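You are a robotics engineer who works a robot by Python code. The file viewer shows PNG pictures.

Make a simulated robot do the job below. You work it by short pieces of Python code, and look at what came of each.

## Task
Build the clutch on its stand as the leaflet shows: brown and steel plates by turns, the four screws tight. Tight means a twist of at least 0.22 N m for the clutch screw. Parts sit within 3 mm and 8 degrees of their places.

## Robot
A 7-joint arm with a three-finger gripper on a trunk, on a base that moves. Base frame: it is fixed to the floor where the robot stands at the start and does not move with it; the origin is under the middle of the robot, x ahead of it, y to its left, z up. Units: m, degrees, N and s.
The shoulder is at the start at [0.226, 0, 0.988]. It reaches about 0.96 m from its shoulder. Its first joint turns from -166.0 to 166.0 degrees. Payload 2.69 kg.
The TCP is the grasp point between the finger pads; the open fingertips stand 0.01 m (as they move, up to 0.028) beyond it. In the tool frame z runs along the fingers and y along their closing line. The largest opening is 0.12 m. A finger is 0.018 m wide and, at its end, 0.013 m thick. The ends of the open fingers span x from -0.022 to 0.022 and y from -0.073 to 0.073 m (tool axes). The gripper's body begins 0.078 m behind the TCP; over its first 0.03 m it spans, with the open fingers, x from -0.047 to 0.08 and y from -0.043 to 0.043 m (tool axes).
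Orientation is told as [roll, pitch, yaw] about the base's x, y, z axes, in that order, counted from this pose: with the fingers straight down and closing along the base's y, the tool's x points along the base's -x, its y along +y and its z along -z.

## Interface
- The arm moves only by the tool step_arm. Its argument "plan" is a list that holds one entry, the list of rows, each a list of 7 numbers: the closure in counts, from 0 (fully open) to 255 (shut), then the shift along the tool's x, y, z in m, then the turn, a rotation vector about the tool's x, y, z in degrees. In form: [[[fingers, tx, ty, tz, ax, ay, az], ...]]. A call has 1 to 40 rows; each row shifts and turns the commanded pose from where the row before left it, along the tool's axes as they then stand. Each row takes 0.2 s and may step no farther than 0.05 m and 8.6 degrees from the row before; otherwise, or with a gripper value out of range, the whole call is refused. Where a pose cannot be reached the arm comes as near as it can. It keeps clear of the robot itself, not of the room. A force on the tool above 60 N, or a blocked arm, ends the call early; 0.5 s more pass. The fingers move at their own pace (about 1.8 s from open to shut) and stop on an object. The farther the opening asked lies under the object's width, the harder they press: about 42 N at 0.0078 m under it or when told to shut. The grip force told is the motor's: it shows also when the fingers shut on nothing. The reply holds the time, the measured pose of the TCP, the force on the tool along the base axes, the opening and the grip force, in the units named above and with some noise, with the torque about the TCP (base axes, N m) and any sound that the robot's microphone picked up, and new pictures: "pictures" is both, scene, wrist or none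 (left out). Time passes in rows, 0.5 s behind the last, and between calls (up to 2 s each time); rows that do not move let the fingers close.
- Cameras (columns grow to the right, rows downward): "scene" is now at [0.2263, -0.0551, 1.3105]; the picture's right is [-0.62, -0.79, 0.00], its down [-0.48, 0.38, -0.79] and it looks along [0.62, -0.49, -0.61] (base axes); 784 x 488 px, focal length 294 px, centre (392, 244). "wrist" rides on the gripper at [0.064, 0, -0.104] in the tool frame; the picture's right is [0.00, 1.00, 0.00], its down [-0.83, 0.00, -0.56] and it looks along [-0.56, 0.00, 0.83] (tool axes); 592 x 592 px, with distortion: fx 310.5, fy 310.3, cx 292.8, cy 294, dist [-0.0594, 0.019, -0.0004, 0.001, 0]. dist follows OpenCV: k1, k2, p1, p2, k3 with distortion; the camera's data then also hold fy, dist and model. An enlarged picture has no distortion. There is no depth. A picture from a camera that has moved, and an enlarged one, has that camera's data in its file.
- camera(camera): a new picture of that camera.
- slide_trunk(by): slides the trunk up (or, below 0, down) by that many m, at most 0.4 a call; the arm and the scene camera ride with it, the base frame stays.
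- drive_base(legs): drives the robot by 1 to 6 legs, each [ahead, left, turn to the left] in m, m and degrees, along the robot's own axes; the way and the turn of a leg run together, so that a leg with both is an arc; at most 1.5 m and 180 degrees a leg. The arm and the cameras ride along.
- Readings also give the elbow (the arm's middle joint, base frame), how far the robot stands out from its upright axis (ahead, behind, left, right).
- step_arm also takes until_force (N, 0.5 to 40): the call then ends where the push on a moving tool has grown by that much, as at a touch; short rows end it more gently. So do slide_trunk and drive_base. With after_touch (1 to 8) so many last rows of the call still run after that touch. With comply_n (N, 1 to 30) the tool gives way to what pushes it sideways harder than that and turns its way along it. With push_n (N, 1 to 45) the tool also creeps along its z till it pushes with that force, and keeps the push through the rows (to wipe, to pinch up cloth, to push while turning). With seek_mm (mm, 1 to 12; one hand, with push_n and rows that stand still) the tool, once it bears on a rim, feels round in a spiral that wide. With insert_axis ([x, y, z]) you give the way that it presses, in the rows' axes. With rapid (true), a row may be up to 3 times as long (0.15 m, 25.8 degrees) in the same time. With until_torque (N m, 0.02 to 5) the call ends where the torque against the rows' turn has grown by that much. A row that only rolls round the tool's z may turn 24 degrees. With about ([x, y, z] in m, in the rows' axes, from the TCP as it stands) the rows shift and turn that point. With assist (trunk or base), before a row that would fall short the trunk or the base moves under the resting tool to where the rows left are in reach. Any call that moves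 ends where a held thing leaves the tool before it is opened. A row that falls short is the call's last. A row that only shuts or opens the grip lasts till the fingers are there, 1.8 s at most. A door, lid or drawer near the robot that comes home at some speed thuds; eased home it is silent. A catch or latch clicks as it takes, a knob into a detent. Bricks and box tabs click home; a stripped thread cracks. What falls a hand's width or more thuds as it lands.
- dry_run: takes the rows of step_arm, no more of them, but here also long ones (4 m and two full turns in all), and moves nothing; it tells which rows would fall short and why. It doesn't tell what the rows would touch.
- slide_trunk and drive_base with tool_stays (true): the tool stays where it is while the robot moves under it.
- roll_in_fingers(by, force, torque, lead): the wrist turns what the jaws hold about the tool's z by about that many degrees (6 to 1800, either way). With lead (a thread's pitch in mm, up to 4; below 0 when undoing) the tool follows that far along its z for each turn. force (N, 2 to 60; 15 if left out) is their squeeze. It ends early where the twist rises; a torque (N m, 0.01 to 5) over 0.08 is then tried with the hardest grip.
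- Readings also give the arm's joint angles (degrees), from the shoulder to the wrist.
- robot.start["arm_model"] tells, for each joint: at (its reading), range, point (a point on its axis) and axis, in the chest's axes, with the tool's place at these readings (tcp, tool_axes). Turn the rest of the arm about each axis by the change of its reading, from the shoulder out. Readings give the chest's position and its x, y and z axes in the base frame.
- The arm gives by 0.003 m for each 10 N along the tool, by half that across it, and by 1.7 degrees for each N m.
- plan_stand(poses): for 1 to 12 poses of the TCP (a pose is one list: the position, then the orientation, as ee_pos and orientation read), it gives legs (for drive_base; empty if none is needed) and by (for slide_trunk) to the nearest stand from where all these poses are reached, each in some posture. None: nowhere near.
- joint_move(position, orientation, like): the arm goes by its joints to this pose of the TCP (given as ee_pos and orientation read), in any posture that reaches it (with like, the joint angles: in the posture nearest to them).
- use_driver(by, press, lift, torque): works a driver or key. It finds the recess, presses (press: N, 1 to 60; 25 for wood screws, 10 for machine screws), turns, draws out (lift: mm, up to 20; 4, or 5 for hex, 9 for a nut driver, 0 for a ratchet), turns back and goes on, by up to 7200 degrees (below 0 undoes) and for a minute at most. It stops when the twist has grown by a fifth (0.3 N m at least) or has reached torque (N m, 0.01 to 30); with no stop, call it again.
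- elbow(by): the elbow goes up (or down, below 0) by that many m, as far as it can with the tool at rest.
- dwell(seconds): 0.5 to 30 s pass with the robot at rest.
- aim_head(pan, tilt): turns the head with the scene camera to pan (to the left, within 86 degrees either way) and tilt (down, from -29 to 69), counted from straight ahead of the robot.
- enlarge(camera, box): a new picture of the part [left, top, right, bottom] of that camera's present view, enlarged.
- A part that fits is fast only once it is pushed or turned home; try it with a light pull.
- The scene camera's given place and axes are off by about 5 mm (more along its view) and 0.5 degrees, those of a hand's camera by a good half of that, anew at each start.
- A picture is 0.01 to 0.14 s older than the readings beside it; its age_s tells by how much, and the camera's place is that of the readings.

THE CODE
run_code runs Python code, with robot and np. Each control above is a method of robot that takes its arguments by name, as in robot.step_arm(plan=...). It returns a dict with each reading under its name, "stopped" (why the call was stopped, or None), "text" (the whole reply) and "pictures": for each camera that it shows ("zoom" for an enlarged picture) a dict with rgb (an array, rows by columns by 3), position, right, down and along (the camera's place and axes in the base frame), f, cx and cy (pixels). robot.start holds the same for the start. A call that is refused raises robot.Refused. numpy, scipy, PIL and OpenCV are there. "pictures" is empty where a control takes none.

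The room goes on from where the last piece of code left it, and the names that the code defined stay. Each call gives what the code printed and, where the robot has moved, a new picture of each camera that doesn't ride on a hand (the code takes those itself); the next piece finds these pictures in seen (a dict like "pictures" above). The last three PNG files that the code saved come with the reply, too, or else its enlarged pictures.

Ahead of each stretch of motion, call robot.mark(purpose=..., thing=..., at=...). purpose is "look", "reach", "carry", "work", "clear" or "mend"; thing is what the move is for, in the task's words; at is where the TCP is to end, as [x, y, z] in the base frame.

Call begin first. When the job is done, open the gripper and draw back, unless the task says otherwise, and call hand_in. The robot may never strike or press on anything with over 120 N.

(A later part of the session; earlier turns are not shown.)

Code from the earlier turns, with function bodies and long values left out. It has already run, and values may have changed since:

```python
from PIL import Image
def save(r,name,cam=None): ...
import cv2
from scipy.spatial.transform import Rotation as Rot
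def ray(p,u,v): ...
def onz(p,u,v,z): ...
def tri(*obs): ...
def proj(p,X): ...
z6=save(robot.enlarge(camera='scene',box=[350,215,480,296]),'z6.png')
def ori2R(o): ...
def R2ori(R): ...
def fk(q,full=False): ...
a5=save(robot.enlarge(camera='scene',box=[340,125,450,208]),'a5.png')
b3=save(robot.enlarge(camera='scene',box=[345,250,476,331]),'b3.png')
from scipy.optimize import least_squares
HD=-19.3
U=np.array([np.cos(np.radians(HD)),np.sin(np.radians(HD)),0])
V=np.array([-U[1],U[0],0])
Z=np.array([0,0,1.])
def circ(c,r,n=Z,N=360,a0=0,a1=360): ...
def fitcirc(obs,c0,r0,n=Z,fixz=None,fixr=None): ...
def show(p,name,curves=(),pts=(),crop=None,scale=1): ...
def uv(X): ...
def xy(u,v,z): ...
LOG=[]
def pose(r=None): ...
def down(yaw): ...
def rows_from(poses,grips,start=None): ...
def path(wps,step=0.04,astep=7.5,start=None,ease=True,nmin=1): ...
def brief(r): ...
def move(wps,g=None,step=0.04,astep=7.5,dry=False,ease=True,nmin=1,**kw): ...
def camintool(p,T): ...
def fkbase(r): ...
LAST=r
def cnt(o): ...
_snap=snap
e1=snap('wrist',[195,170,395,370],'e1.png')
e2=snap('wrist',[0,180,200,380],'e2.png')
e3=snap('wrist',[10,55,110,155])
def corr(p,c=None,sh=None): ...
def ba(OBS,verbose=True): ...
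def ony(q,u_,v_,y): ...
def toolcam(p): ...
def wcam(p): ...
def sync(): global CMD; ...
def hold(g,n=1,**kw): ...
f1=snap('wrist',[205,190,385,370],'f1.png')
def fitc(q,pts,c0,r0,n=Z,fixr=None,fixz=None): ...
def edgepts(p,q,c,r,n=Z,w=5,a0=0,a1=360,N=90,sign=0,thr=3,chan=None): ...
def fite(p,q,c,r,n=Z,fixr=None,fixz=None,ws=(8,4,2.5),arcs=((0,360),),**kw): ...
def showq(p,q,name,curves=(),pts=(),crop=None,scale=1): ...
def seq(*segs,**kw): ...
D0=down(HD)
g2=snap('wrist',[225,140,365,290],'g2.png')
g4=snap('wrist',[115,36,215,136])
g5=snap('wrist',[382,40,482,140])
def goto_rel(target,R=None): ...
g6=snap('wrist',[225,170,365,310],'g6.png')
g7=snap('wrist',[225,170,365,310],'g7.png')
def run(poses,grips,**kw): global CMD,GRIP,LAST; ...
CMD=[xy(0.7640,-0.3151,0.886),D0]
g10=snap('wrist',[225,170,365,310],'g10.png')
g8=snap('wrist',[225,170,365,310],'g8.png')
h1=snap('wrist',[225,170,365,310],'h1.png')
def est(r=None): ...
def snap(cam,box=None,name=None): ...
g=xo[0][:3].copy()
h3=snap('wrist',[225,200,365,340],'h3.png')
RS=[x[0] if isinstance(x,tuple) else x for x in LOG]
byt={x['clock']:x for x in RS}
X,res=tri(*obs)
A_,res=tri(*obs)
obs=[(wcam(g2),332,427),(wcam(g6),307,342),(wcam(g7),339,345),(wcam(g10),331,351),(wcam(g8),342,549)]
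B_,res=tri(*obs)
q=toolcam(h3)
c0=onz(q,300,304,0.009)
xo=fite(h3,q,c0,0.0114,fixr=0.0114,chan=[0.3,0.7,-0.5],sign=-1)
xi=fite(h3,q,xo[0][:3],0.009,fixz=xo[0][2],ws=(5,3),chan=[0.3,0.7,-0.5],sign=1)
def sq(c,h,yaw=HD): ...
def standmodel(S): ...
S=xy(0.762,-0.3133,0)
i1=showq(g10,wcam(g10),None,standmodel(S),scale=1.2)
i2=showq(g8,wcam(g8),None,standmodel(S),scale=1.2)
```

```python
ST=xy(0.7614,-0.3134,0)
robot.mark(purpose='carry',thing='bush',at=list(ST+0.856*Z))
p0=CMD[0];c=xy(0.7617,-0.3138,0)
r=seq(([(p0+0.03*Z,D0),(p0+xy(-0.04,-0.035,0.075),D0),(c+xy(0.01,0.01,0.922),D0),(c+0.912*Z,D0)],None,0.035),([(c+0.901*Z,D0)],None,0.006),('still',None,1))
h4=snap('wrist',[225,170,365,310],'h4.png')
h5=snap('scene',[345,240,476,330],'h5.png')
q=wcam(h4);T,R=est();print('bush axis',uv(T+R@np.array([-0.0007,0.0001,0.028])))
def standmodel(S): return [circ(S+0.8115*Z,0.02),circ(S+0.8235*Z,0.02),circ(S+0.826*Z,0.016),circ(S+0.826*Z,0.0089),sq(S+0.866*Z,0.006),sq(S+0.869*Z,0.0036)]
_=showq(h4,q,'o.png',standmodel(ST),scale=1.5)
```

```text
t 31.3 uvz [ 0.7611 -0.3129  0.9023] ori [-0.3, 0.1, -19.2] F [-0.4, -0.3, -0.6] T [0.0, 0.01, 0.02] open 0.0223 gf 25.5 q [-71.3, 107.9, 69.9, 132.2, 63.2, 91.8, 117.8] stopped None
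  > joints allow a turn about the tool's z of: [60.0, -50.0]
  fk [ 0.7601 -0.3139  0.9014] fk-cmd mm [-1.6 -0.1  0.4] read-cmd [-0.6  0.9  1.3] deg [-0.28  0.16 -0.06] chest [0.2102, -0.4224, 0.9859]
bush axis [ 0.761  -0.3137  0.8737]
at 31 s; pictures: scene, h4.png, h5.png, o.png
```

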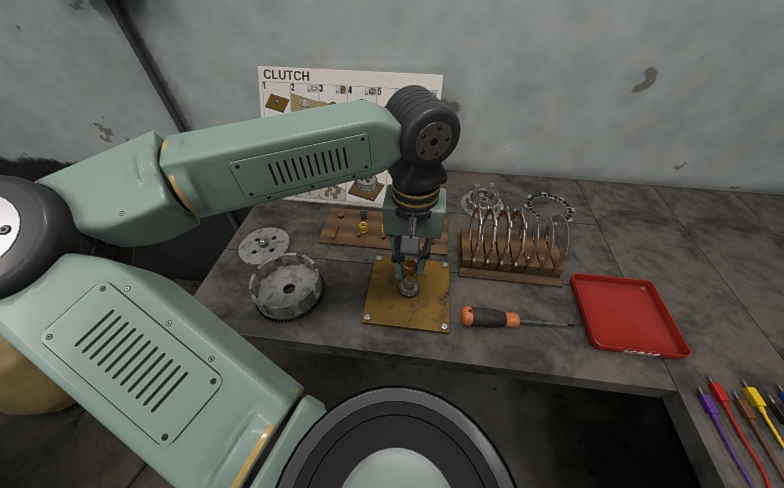

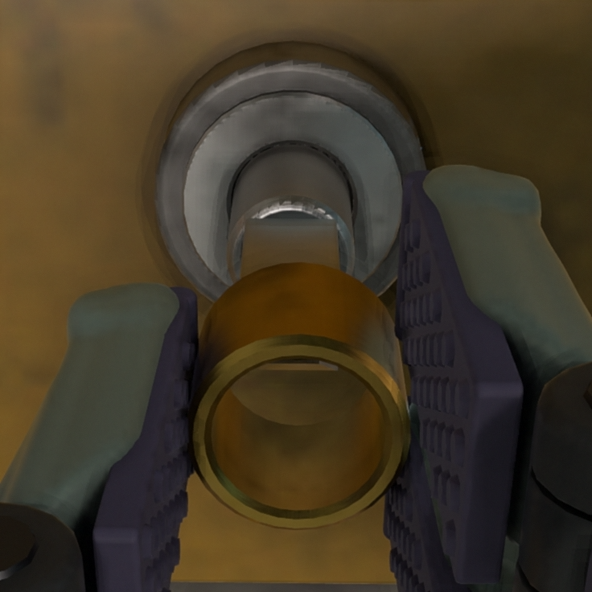

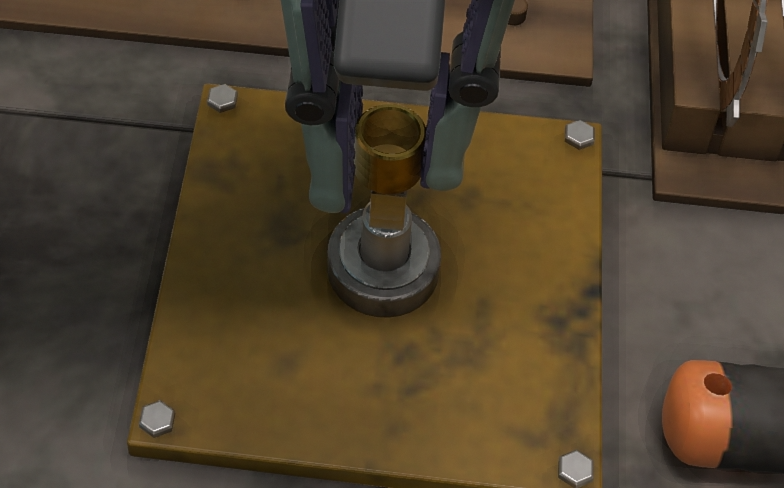

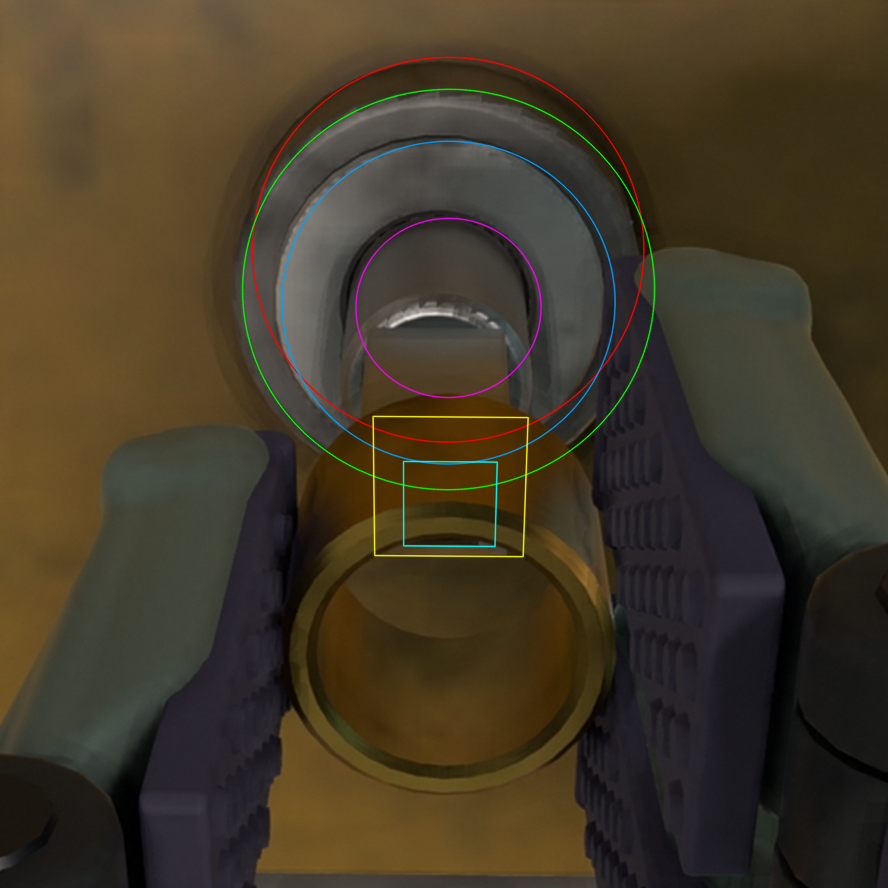

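```python
CHEST=[np.array([0.211,-0.4214,0.9866])]
def fkbase(r):
    p,R=fk(r['joint angles']);C=np.array(r['chest axes']).T
    c=np.array(r['chest position']);c0=CHEST[0]
    if np.linalg.norm(c-c0)<0.0035: c=np.array([c0[0],c0[1],0.5*(c0[2]+c[2])])
    return c+C@p,C@R
def est(r=None):
    r=r or LAST
    pf,Rf=fkbase(r);pr,Rr=pose(r)
    return 0.85*pf+0.15*pr,Rot.from_matrix([Rf,Rr]).mean([0.6,0.4]).as_matrix()
c=CMD[0]+xy(0.0001,-0.0007,0)
r=seq(([(c-0.003*Z,D0)],None,0.003),([(c-0.0455*Z,D0)],None,0.005),until_force=10)
h4=snap('wrist',[225,170,365,350],'h4.png')
h5=snap('scene',[345,240,476,330],'h5.png')
```

```text
t 34.5 uvz [ 0.7593 -0.3146  0.8555] ori [-0.2, 0.0, -19.2] F [-0.6, 0.0, 1.8] T [0.01, 0.01, -0.01] open 0.0223 gf 25.1 q [-70.7, 105.2, 76.5, 135.5, 69.9, 88.1, 116.0] stopped None
  > joints allow a turn about the tool's z of: [60.0, -80.0]
  fk [ 0.7603 -0.3137  0.855 ] fk-cmd mm [-1.5  0.8 -0.5] read-cmd [-2.5 -0.1  0. ] deg [-0.23 -0.1   0.01] chest [0.2101, -0.4224, 0.9859]
at 34 s; pictures: scene, h4.png, h5.png
```

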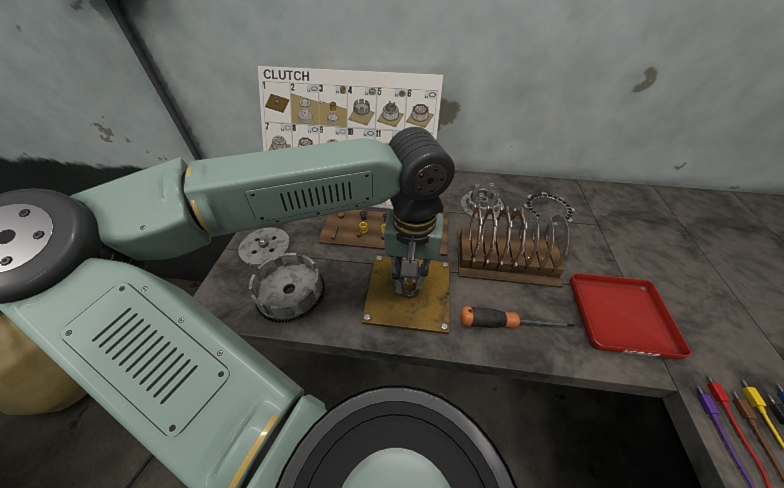

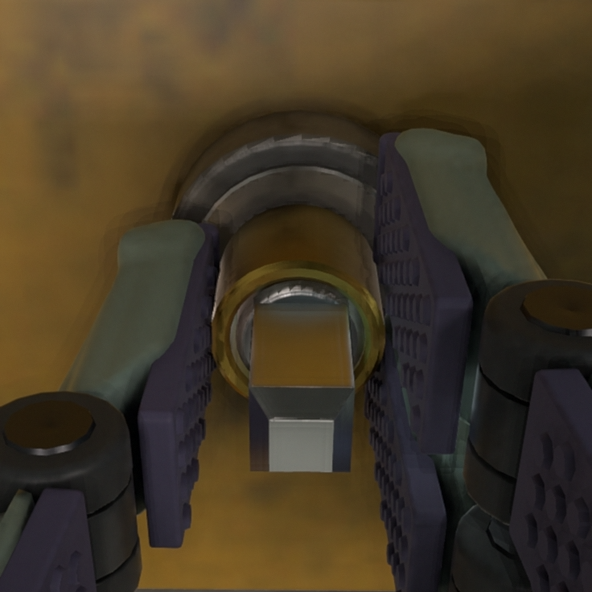

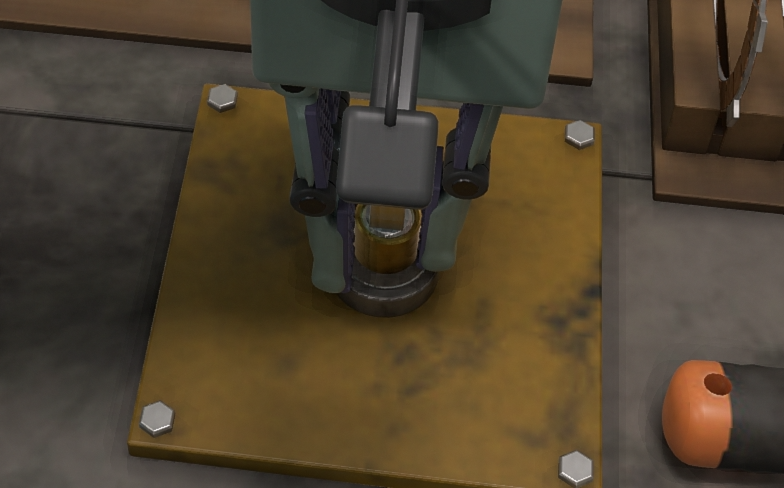

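```python
ST=xy(0.7610,-0.3136,0)
src=np.float32([[391,313],[539,324],[525,471],[381,459]]);dst=np.float32([[60,60],[640,60],[640,640],[60,640]])
top=cv2.warpPerspective(a5['rgb'],cv2.getPerspectiveTransform(src,dst),(700,700),flags=cv2.INTER_CUBIC)
for a in range(0,360,45): cv2.line(top,(int(350+200*np.cos(np.radians(a))),int(350+200*np.sin(np.radians(a)))),(int(350+320*np.cos(np.radians(a))),int(350+320*np.sin(np.radians(a)))),(255,0,0),1)
Image.fromarray(top).save('top.png')
d1=snap('scene',[222,247,353,328],'d1.png');d1['shot']=1
q=corr(d1)
xh=fite(d1,q,onz(q,402,254,0.8165),0.0118,fixz=0.8165);print(xh,uv(xh[0][:3]))
BK=xh[0][:3].copy();BK[2]=0
cs=[(348,50),(447,41),(489,52),(557,101),(574,134),(567,219),(544,259),(459,334),(405,357),(291,368),(243,355),(175,294),(165,254),(186,169),(216,131),(299,69)]
for a in cs:
    d_=uv(onz(q,*a,0.850)-BK);print(a,round(np.hypot(*d_[:2]),4),round(np.degrees(np.arctan2(d_[1],d_[0])),1),round(np.degrees(np.arctan2(d_[1],d_[0]))%45,1))
_=showq(d1,q,'o.png',[circ(BK+0.85*Z,0.0615),circ(BK+0.85*Z,0.0565),circ(BK+0.8165*Z,0.0565),circ(BK+0.8165*Z,0.0615),circ(BK+0.803*Z,0.069)],scale=1.5)
```

```text
(array([ 0.6623, -0.3212,  0.8165,  0.0119]), 0.071, 90) [ 0.7313 -0.0842  0.8165]
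(348, 50) 0.06 28.5 28.5
(447, 41) 0.0607 -2.2 42.8
(489, 52) 0.0604 -16.9 28.1
(557, 101) 0.0613 -48.2 41.8
(574, 134) 0.0621 -62.4 27.6
(567, 219) 0.0623 -92.6 42.4
(544, 259) 0.0622 -106.4 28.6
(459, 334) 0.0626 -136.5 43.5
(405, 357) 0.0624 -150.9 29.1
(291, 368) 0.062 179.5 44.5
(243, 355) 0.0618 165.2 30.2
(175, 294) 0.0614 134.4 44.4
(165, 254) 0.061 119.7 29.7
(186, 169) 0.0604 89.7 44.7
(216, 131) 0.0595 74.9 29.9
(299, 69) 0.0597 43.9 43.9
at 34 s; pictures: top.png, d1.png, o.png
```

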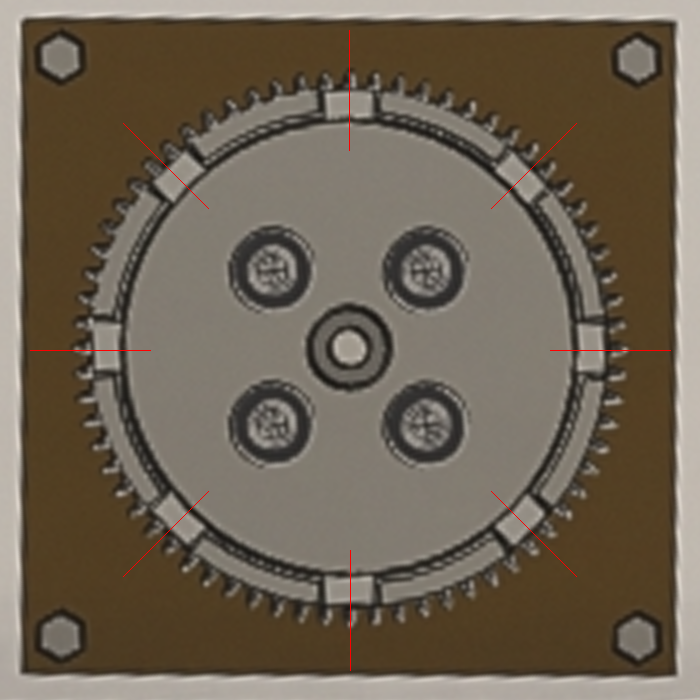

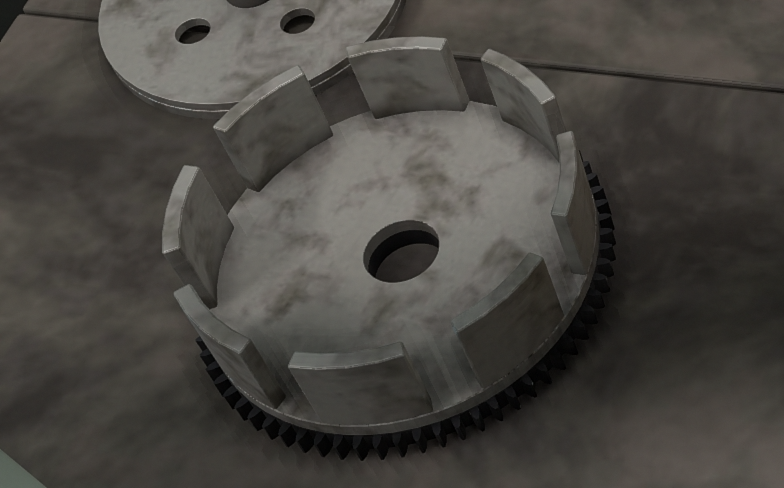

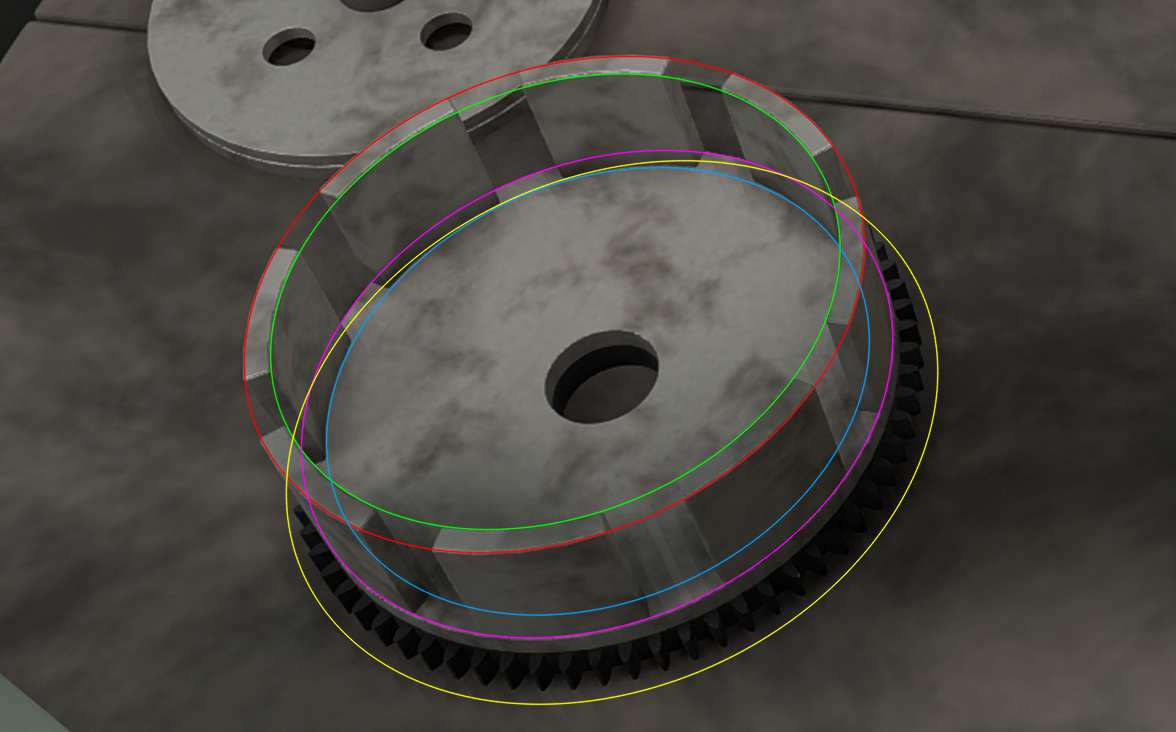

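```python
def pol(r_,a): return r_*(np.cos(np.radians(a))*U+np.sin(np.radians(a))*V)
robot.mark(purpose='clear',thing='bush',at=list(CMD[0]+0.05*Z))
r=seq(('grip',cnt(0.033),1))
gb=BK+pol(0.058,-76.3);Rb=down(HD+13.7)
robot.mark(purpose='reach',thing='basket',at=list(gb+0.8475*Z))
p0=CMD[0]
r=seq(([(p0+0.04*Z,D0),(p0+xy(-0.003,0.04,0.056),down(HD+4)),(gb+xy(0,-0.012,0.902),Rb),(gb+0.885*Z,Rb)],lambda x:cnt(0.033) if x<1.5 else cnt(0.028),0.04),('still',None,1))
k1=snap('wrist',name='k1.png')
k2=snap('scene',[345,240,476,330],'k2.png')
```

```text
t 35.1 uvz [ 0.7603 -0.3128  0.8554] ori [-0.2, 0.0, -19.2] F [-0.2, -0.9, -0.2] T [-0.01, 0.02, -0.02] open 0.0333 gf 0.1 q [-70.9, 105.2, 76.5, 135.5, 69.9, 88.1, 116.1] stopped None
  > mean force: [-0.15, 0.06, 0.34]
  > joints allow a turn about the tool's z of: [60.0, -80.0]
  fk [ 0.7603 -0.3126  0.8549] fk-cmd mm [-1.5  1.9 -0.6] read-cmd [-1.5  1.7 -0.1] deg [-0.22 -0.09  0.11] chest [0.2102, -0.4224, 0.9858]
t 37.0 uvz [ 0.7416 -0.1395  0.8836] ori [-0.2, 0.0, -5.8] F [0.2, 1.1, 0.0] T [-0.01, 0.0, 0.02] open 0.0272 gf 0.1 q [-94.9, 99.5, 71.9, 127.8, 71.2, 97.9, 132.9] stopped None
  > joints allow a turn about the tool's z of: [40.0, -80.0]
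  fk [ 0.7423 -0.1375  0.8835] fk-cmd mm [-2.8  3.1 -1.5] read-cmd [-3.4  1.1 -1.4] deg [-0.19 -0.09 -0.04] chest [0.2103, -0.4219, 0.9868]
at 37 s; pictures: scene, k1.png, k2.png
```

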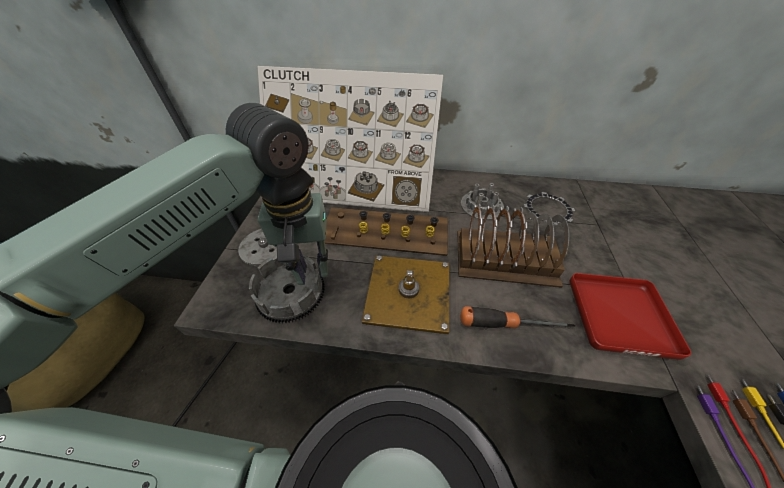

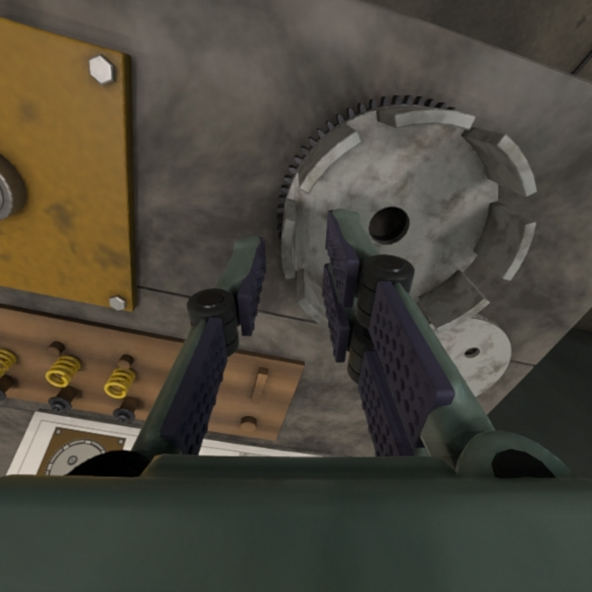

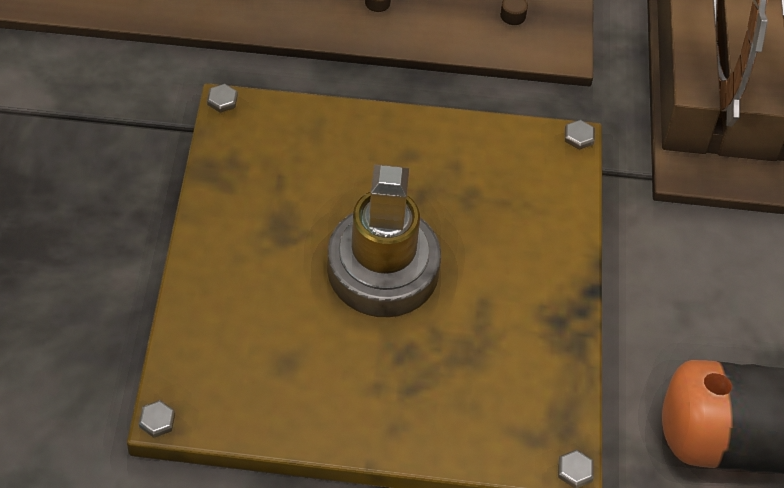

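```python
k3=snap('wrist',[265,70,555,360],'k3.png')
q=wcam(k3)
xh=fite(k3,q,BK+0.8165*Z,0.0118,fixz=0.8165,sign=1);print(xh,uv(xh[0][:3]))
xr=fite(k3,q,xh[0][:3]+0.0335*Z,0.0615,fixr=0.0615,ws=(4,3,2),sign=-1);print(xr,uv(xr[0][:3]))
def prongs(C,z,a0,r0=0.0565,r1=0.0615,hw=15.25):
    out=[]
    for k in range(8):
        t=np.linspace(a0+45*k-hw,a0+45*k+hw,10)
        out.append(np.array([C+z*Z+pol(r1,a) for a in t]+[C+z*Z+pol(r0,a) for a in t[::-1]]+[C+z*Z+pol(r1,t[0])]))
    return out
C=xh[0][:3]*np.array([1,1,0])
_=showq(k3,q,'o.png',prongs(C,0.85,13.7)+[circ(xh[0][:3],xh[0][3])],scale=1.6)
```

```text
(array([ 0.6626, -0.3208,  0.8165,  0.0119]), 0.072, 90) [ 0.7314 -0.0837  0.8165]
(array([ 0.6625, -0.3209,  0.851 ,  0.0615]), 0.083, 42) [ 0.7313 -0.084   0.851 ]
at 37 s; pictures: k3.png, o.png
```

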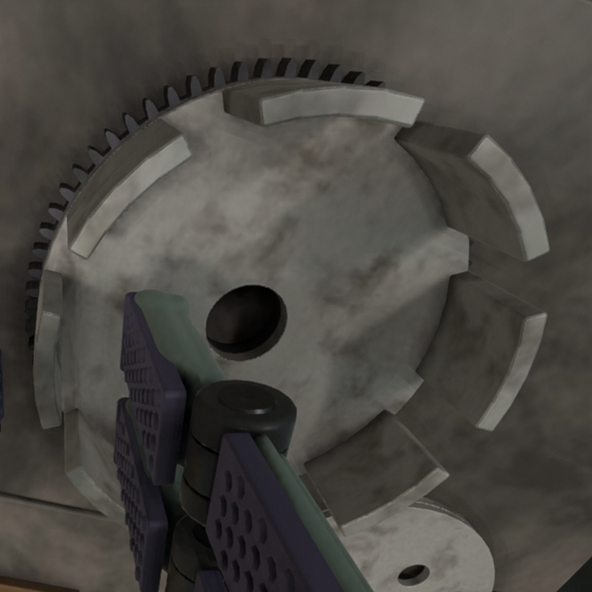

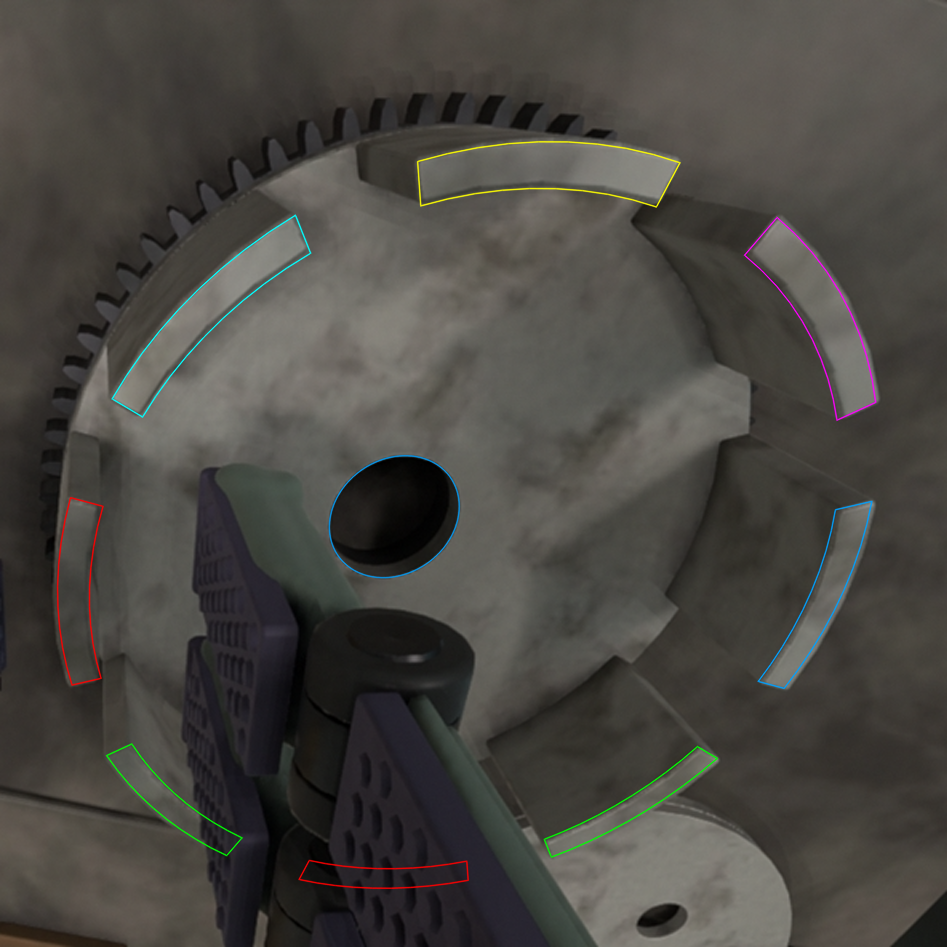

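```python
BK=xy(0.7314,-0.0838,0);gb=BK+pol(0.058,-76.3)
c=gb+xy(0.0013,-0.0007,0)
r=seq(([(c+0.849*Z,Rb)],cnt(0.024),0.01),('still',None,1),('grip',255,1),('still',None,1))
k4=snap('wrist',name='k4.png')
```

```text
t 39.7 uvz [ 0.7464 -0.1406  0.8488] ori [-0.2, -0.1, -5.6] F [-0.6, -0.7, -0.2] T [-0.04, -0.04, 0.05] open 0.007 gf 41.8 q [-94.5, 97.2, 76.5, 129.4, 75.8, 95.5, 132.1] stopped None
  > mean force: [-0.03, -0.81, 0.0]
  > joints allow a turn about the tool's z of: [40.0, -120.0]
  fk [ 0.7457 -0.139   0.8491] fk-cmd mm [-0.7  1.9  0.1] read-cmd [-0.   0.3 -0.2] deg [-0.17 -0.12  0.06] chest [0.2103, -0.4219, 0.9868]
at 40 s; pictures: scene, k4.png
```

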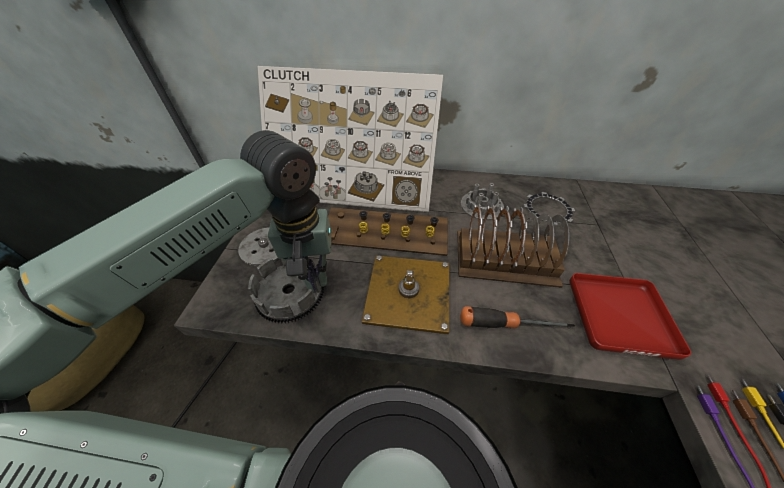

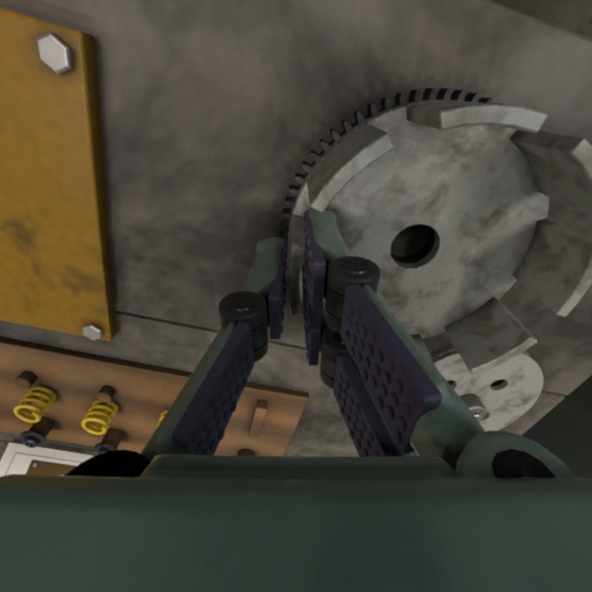

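```python
k5=snap('wrist',[280,70,592,382]);q=toolcam(k5)
def basket_in_tool(p,c0,n0=(0,0,1)):
    q=toolcam(p)
    xh=fite(p,q,c0,0.0119,n=n0,fixr=0.0119,sign=1);return xh
T,R=est();c0=R.T@(BK+0.8165*Z-T);print(c0,basket_in_tool(k5,c0),fite(k5,q,c0,0.0119,fixz=c0[2],sign=1))
Rs=down(HD+22.5)
hb=fite(k5,q,c0,0.0119,fixz=c0[2],sign=1)[0][:3]
ts=ST-Rs@np.array([hb[0],hb[1],0]);print(uv(ts))
robot.mark(purpose='carry',thing='basket',at=list(ts+0.873*Z))
p0=CMD[0];c=ts+xy(0.001,-0.0007,0)
r=seq(([(p0+0.03*Z,Rb),(p0+xy(0.005,-0.04,0.08),down(HD+15)),(c+xy(0,0.02,0.94),Rs),(c+0.935*Z,Rs)],None,0.03),([(c+0.927*Z,Rs)],None,0.004),('still',None,1))
k6=snap('wrist',[280,70,592,382],'k6.png')
k7=snap('scene',[345,230,476,330],'k7.png')
```

```text
[0.0009 0.0574 0.0323] (array([0.0008, 0.0585, 0.032 , 0.0119]), 0.069, 90) (array([0.0006, 0.0586, 0.0323, 0.0119]), 0.068, 90)
[ 0.784  -0.3675  0.    ]
t 43.6 uvz [ 0.7842 -0.3669  0.9273] ori [-0.4, -0.1, 3.1] F [-0.1, 0.6, -6.8] T [-0.38, -0.07, 0.0] open 0.007 gf 41.6 q [-60.2, 111.2, 69.4, 126.0, 61.1, 92.8, 89.4] stopped None
  > joints allow a turn about the tool's z of: [90.0, -270.0]
  fk [ 0.7835 -0.3673  0.929 ] fk-cmd mm [-1.5  0.9  2. ] read-cmd [-0.8  1.3  0.3] deg [-0.22 -0.17 -0.05] chest [0.2106, -0.4219, 0.9866]
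at 44 s; pictures: scene, k6.png, k7.png
```

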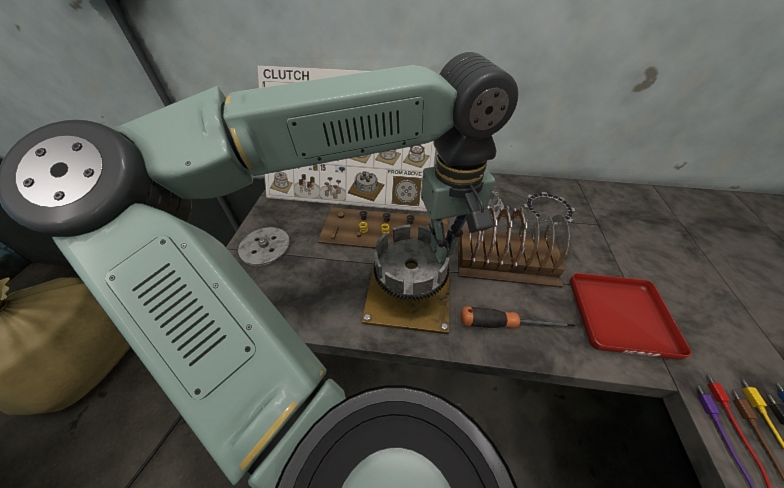

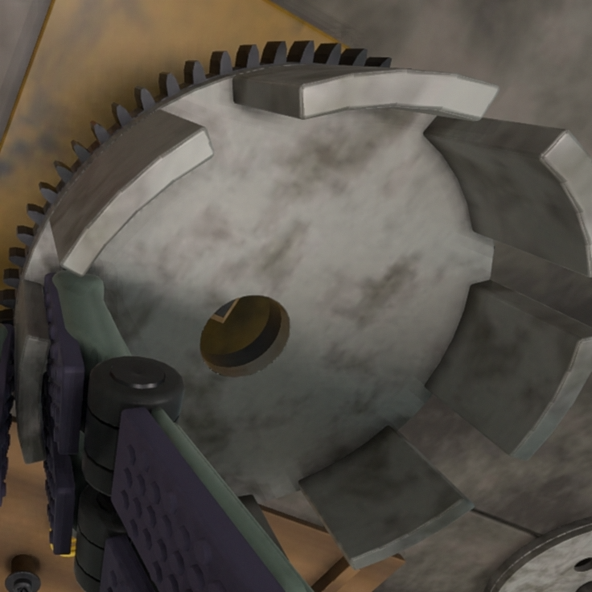

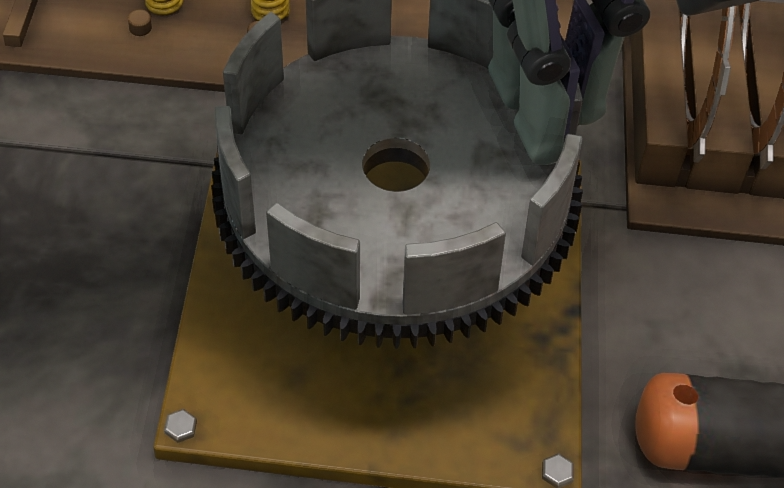

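```python
def fitpose(p,q,rings,c0,n0,ws=(5,3,2)):
    """rings: (radius, height along n, arcs, sign); fits centre and tilt"""
    n0=np.array(n0,float);e1=np.cross(n0,[0,1,0]) if abs(n0[1])<0.9 else np.cross(n0,[1,0,0]);e1/=np.linalg.norm(e1);e2=np.cross(n0,e1)
    x=np.array([*c0,0,0],float)
    def N(x): n=n0+x[3]*e1+x[4]*e2;return n/np.linalg.norm(n)
    for w_ in ws:
        data=[]
        for r_,h_,arcs,sg in rings:
            E=[edgepts(p,q,x[:3]+h_*N(x),r_,N(x),w_,a,b,N=max(6,int(abs(b-a)/2)),sign=sg) for a,b in arcs];E=[e for e in E if len(e)]
            if not E: continue
            rs=[ray(q,*a) for a in np.concatenate(E)];data.append((r_,h_,rs[0][0],np.array([a[1] for a in rs])))
        def res(x):
            n=N(x);out=[]
            for r_,h_,o,D in data:
                c=x[:3]+h_*n;X=o+D*(((c-o)@n)/(D@n))[:,None];out.append((np.linalg.norm(X-c,axis=1)-r_)*1000)
            return np.concatenate(out)
        s=least_squares(res,x,x_scale=[.001,.001,.001,.02,.02],loss='cauchy',f_scale=0.15);x=s.x
    return x[:3],N(x),round(float(np.median(np.abs(s.fun))),3),len(s.fun)
rings=[(0.0119,0,[(0,360)],1),(0.0615,0.0345,[(0,360)],-1),(0.057,0.0345,[(0,360)],1)]
f5=fitpose(k5,toolcam(k5),rings,hb,[0,0,-1]);print(f5)
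f6=fitpose(k6,toolcam(k6),rings,hb,[0,0,-1],ws=(9,5,3,2));print(f6)
T,R=est();cw=T+R@f6[0];nw=R@f6[1];print('hole',uv(cw),'axis',uv(nw),'bottom',uv(cw-0.014*nw))
q=toolcam(k6)
i1=showq(k6,q,None,[circ(f6[0],0.0119,f6[1]),circ(f6[0]+0.0345*f6[1],0.0615,f6[1]),circ(f6[0]+0.0345*f6[1],0.057,f6[1])],scale=1.3)
i2=showq(k6,wcam(k6),None,standmodel(ST),crop=[170,240,318,388],scale=5.2)
Image.fromarray(np.hstack([i1[:768],i2[:768]])).save('o.png')
Image.fromarray((0.5*k5['rgb']+0.5*k6['rgb']).astype(np.uint8)).save('o2.png')
```

```text
(array([0.0006, 0.0586, 0.0324]), array([ 0.0072, -0.0054, -1.    ]), 0.072, 287)
(array([0.0003, 0.0583, 0.0342]), array([ 0.0088,  0.0209, -0.9997]), 0.086, 300)
hole [ 0.7612 -0.3137  0.8942] axis [-0.0203  0.0198  0.9996] bottom [ 0.7615 -0.3139  0.8802]
at 44 s; pictures: o.png, o2.png
```

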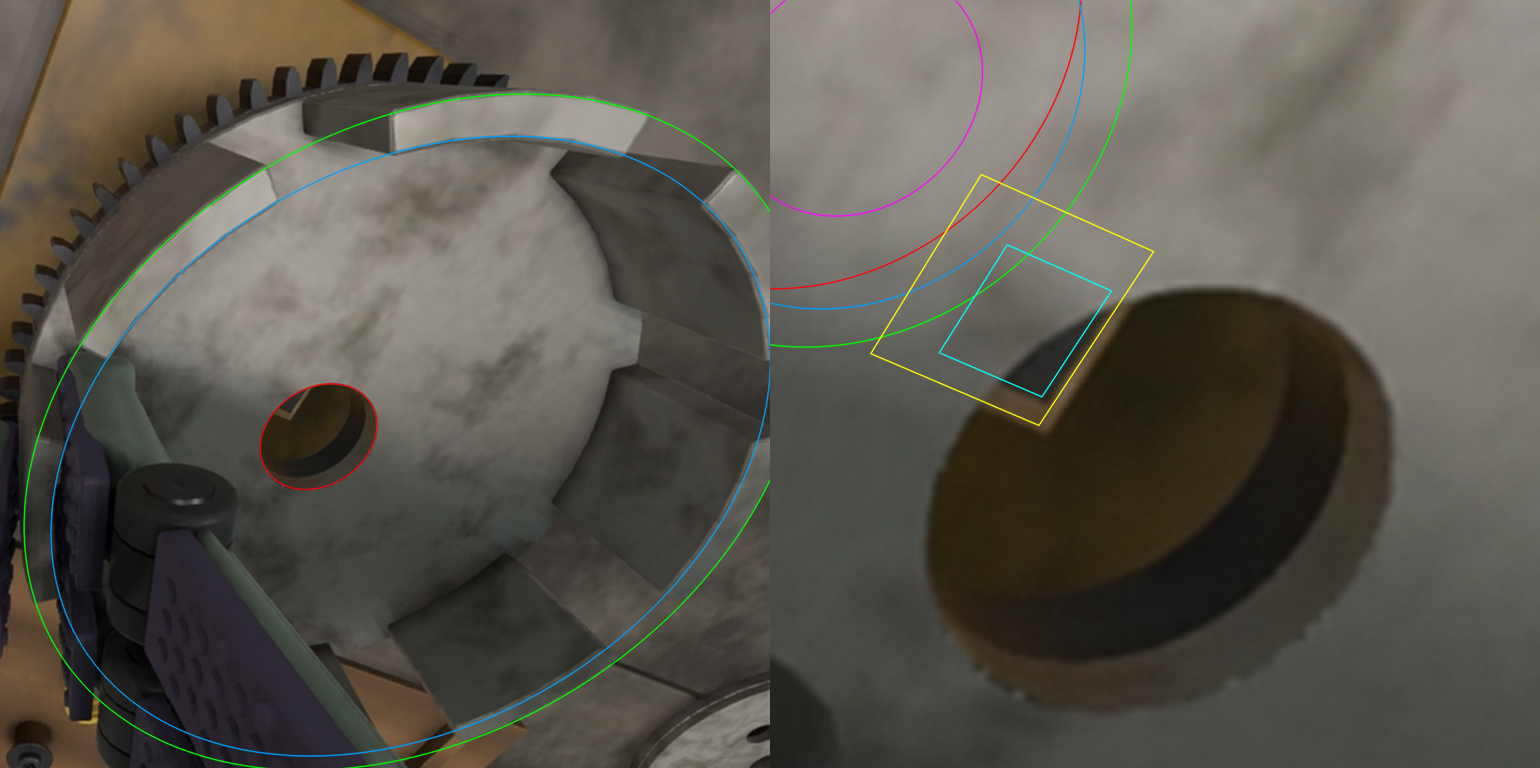

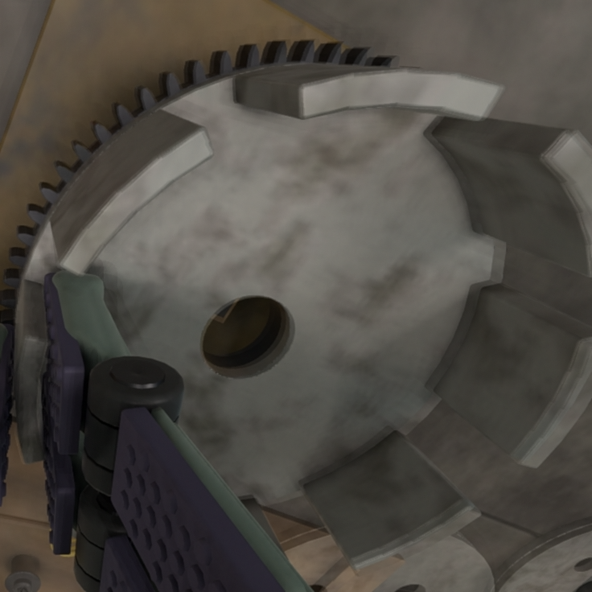

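```python
T5,R5=k5['read'];bias=f5[1]-R5.T@Z
n_t=f6[1]-0.7*bias;n_t/=np.linalg.norm(n_t);nw=R@n_t;print(uv(nw))
def align(a,b):
    ax=np.cross(a,b);s_=np.linalg.norm(ax)
    return Rot.from_rotvec(ax/max(s_,1e-12)*np.arctan2(s_,a@b)).as_matrix()
dR=align(nw,Z);print(Rot.from_matrix(dR).as_rotvec(degrees=True))
cb=cw-0.01*nw
Tn=ST+xy(0.0003,0.0001,0)+cb[2]*Z+dR@(T-cb)
Rn=dR@CMD[1];c=CMD[0]+(Tn-T);print(uv(c-CMD[0]))
r=seq(([(c-0.008*Z,Rn)],None,0.004),([(c-0.056*Z,Rn)],None,0.005),until_force=8)
k8=snap('wrist',[280,70,592,382],'k8.png')
k7=snap('scene',[345,230,476,330],'k7.png')
```

```text
[-0.0149  0.0238  0.9996]
[1.572  0.3555 0.    ]
[ 0.0006 -0.0006 -0.0016]
t 47.6 uvz [ 0.7838 -0.3686  0.8729] ori [1.8, 0.1, 3.2] F [-1.0, -0.2, -5.6] T [-0.34, -0.03, -0.01] open 0.007 gf 41.8 q [-58.0, 108.8, 77.5, 129.0, 67.4, 89.4, 87.3] stopped stopped in row 16: the force on the tool changed by as much as was asked; the commanded pose now lies on the row's line, as far along as the tool got
  > joints allow a turn about the tool's z of: [90.0, -260.0]
  > stopped in row 16: the force on the tool changed by as much as was asked; the commanded pose now lies on the row's line, as far along as the tool got
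  fk [ 0.7844 -0.3681  0.8721] fk-cmd mm [-1.2  0.7  0. ] read-cmd [-1.8  0.3  0.8] deg [ 0.33 -0.04 -0.05] chest [0.2105, -0.422, 0.9866]
at 48 s; pictures: scene, k8.png, k7.png
```

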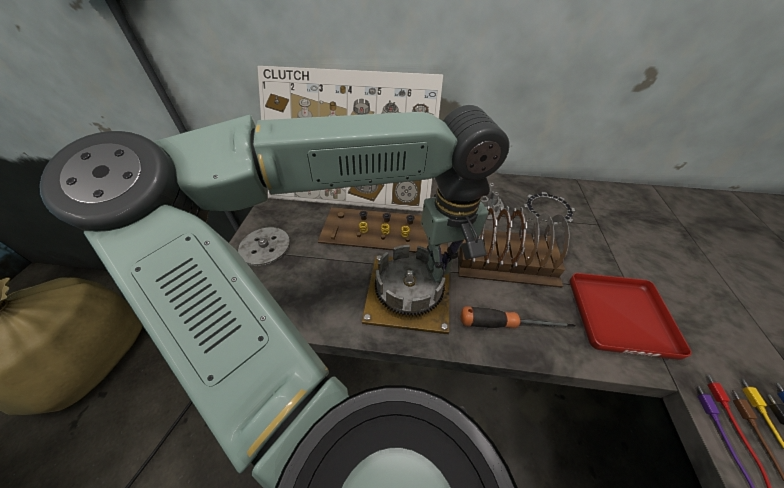

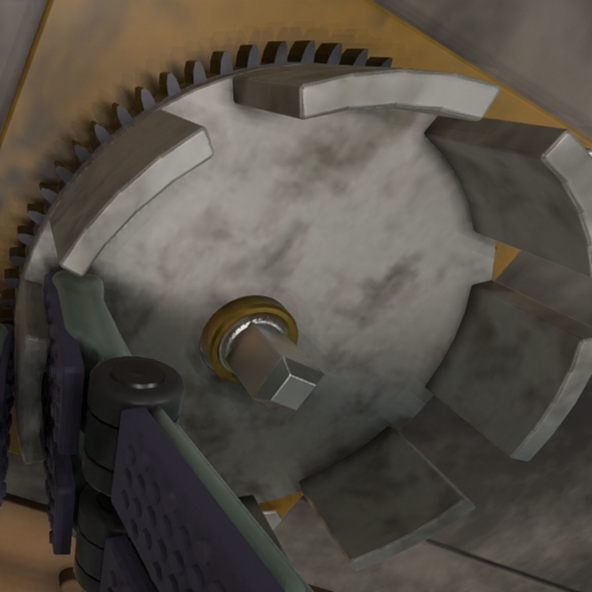

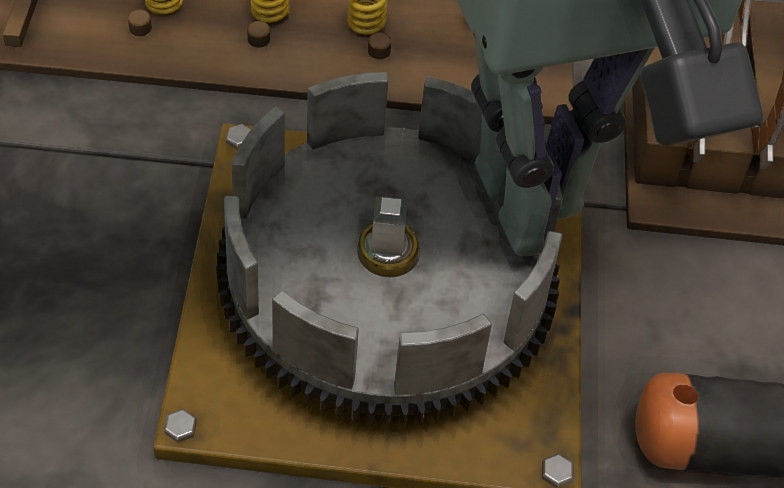

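```python
HB=xy(1.0440,-0.4767,0);Rh=down(HD+56)
robot.mark(purpose='clear',thing='basket',at=list(CMD[0]+0.05*Z))
r=seq(('grip',cnt(0.024),1))
p0=CMD[0]
segs=(([(p0+0.035*Z,Rs),(p0+xy(0.035,-0.01,0.10),down(HD+30)),(xy(0.97,-0.45,0.975),down(HD+50)),(HB+xy(-0.005,0,0.93),Rh),(HB+0.905*Z,Rh)],lambda x:cnt(0.024) if x<1 else cnt(0.08),0.04),([(HB+0.893*Z,Rh)],None,0.006),('still',None,1))
rr=seq(*segs,dry=True)
if 'every row' in rr['text']:
    robot.mark(purpose='reach',thing='hub',at=list(HB+0.855*Z))
    r=seq(*segs)
    m1=snap('wrist',name='m1.png')
    m2=snap('wrist',[205,150,385,330],'m2.png')
    m3=snap('scene',[345,230,476,330],'m3.png')
```

```text
t 48.2 uvz [ 0.7843 -0.3682  0.8717] ori [1.4, 0.3, 3.2] F [-0.3, 0.0, -0.3] T [0.03, 0.03, 0.0] open 0.0236 gf 0.0 q [-58.6, 108.4, 77.2, 129.3, 67.4, 89.1, 87.5] stopped None
  > mean force: [0.11, -0.37, -1.5]
  > joints allow a turn about the tool's z of: [90.0, -260.0]
  fk [ 0.7836 -0.3675  0.8723] fk-cmd mm [-2.   1.4  0.2] read-cmd [-1.3  0.7 -0.4] deg [-0.34  0.06 -0.02] chest [0.2103, -0.422, 0.9867]
17 every row is in reach
t 52.0 uvz [ 1.0434 -0.4778  0.8942] ori [0.1, 0.2, 36.3] F [0.4, -0.9, -0.5] T [-0.01, -0.03, -0.01] open 0.0794 gf 0.1 q [-17.8, 107.2, 92.5, 66.6, 73.0, 94.6, 77.7] stopped None
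  > joints allow a turn about the tool's z of: [90.0, -250.0]
  fk [ 1.0428 -0.4767  0.895 ] fk-cmd mm [-1.2 -0.   2. ] read-cmd [-0.6 -1.1  1.2] deg [-0.04  0.21 -0.48] chest [0.2103, -0.4219, 0.9868]
at 52 s; pictures: scene, m1.png, m2.png, m3.png
```

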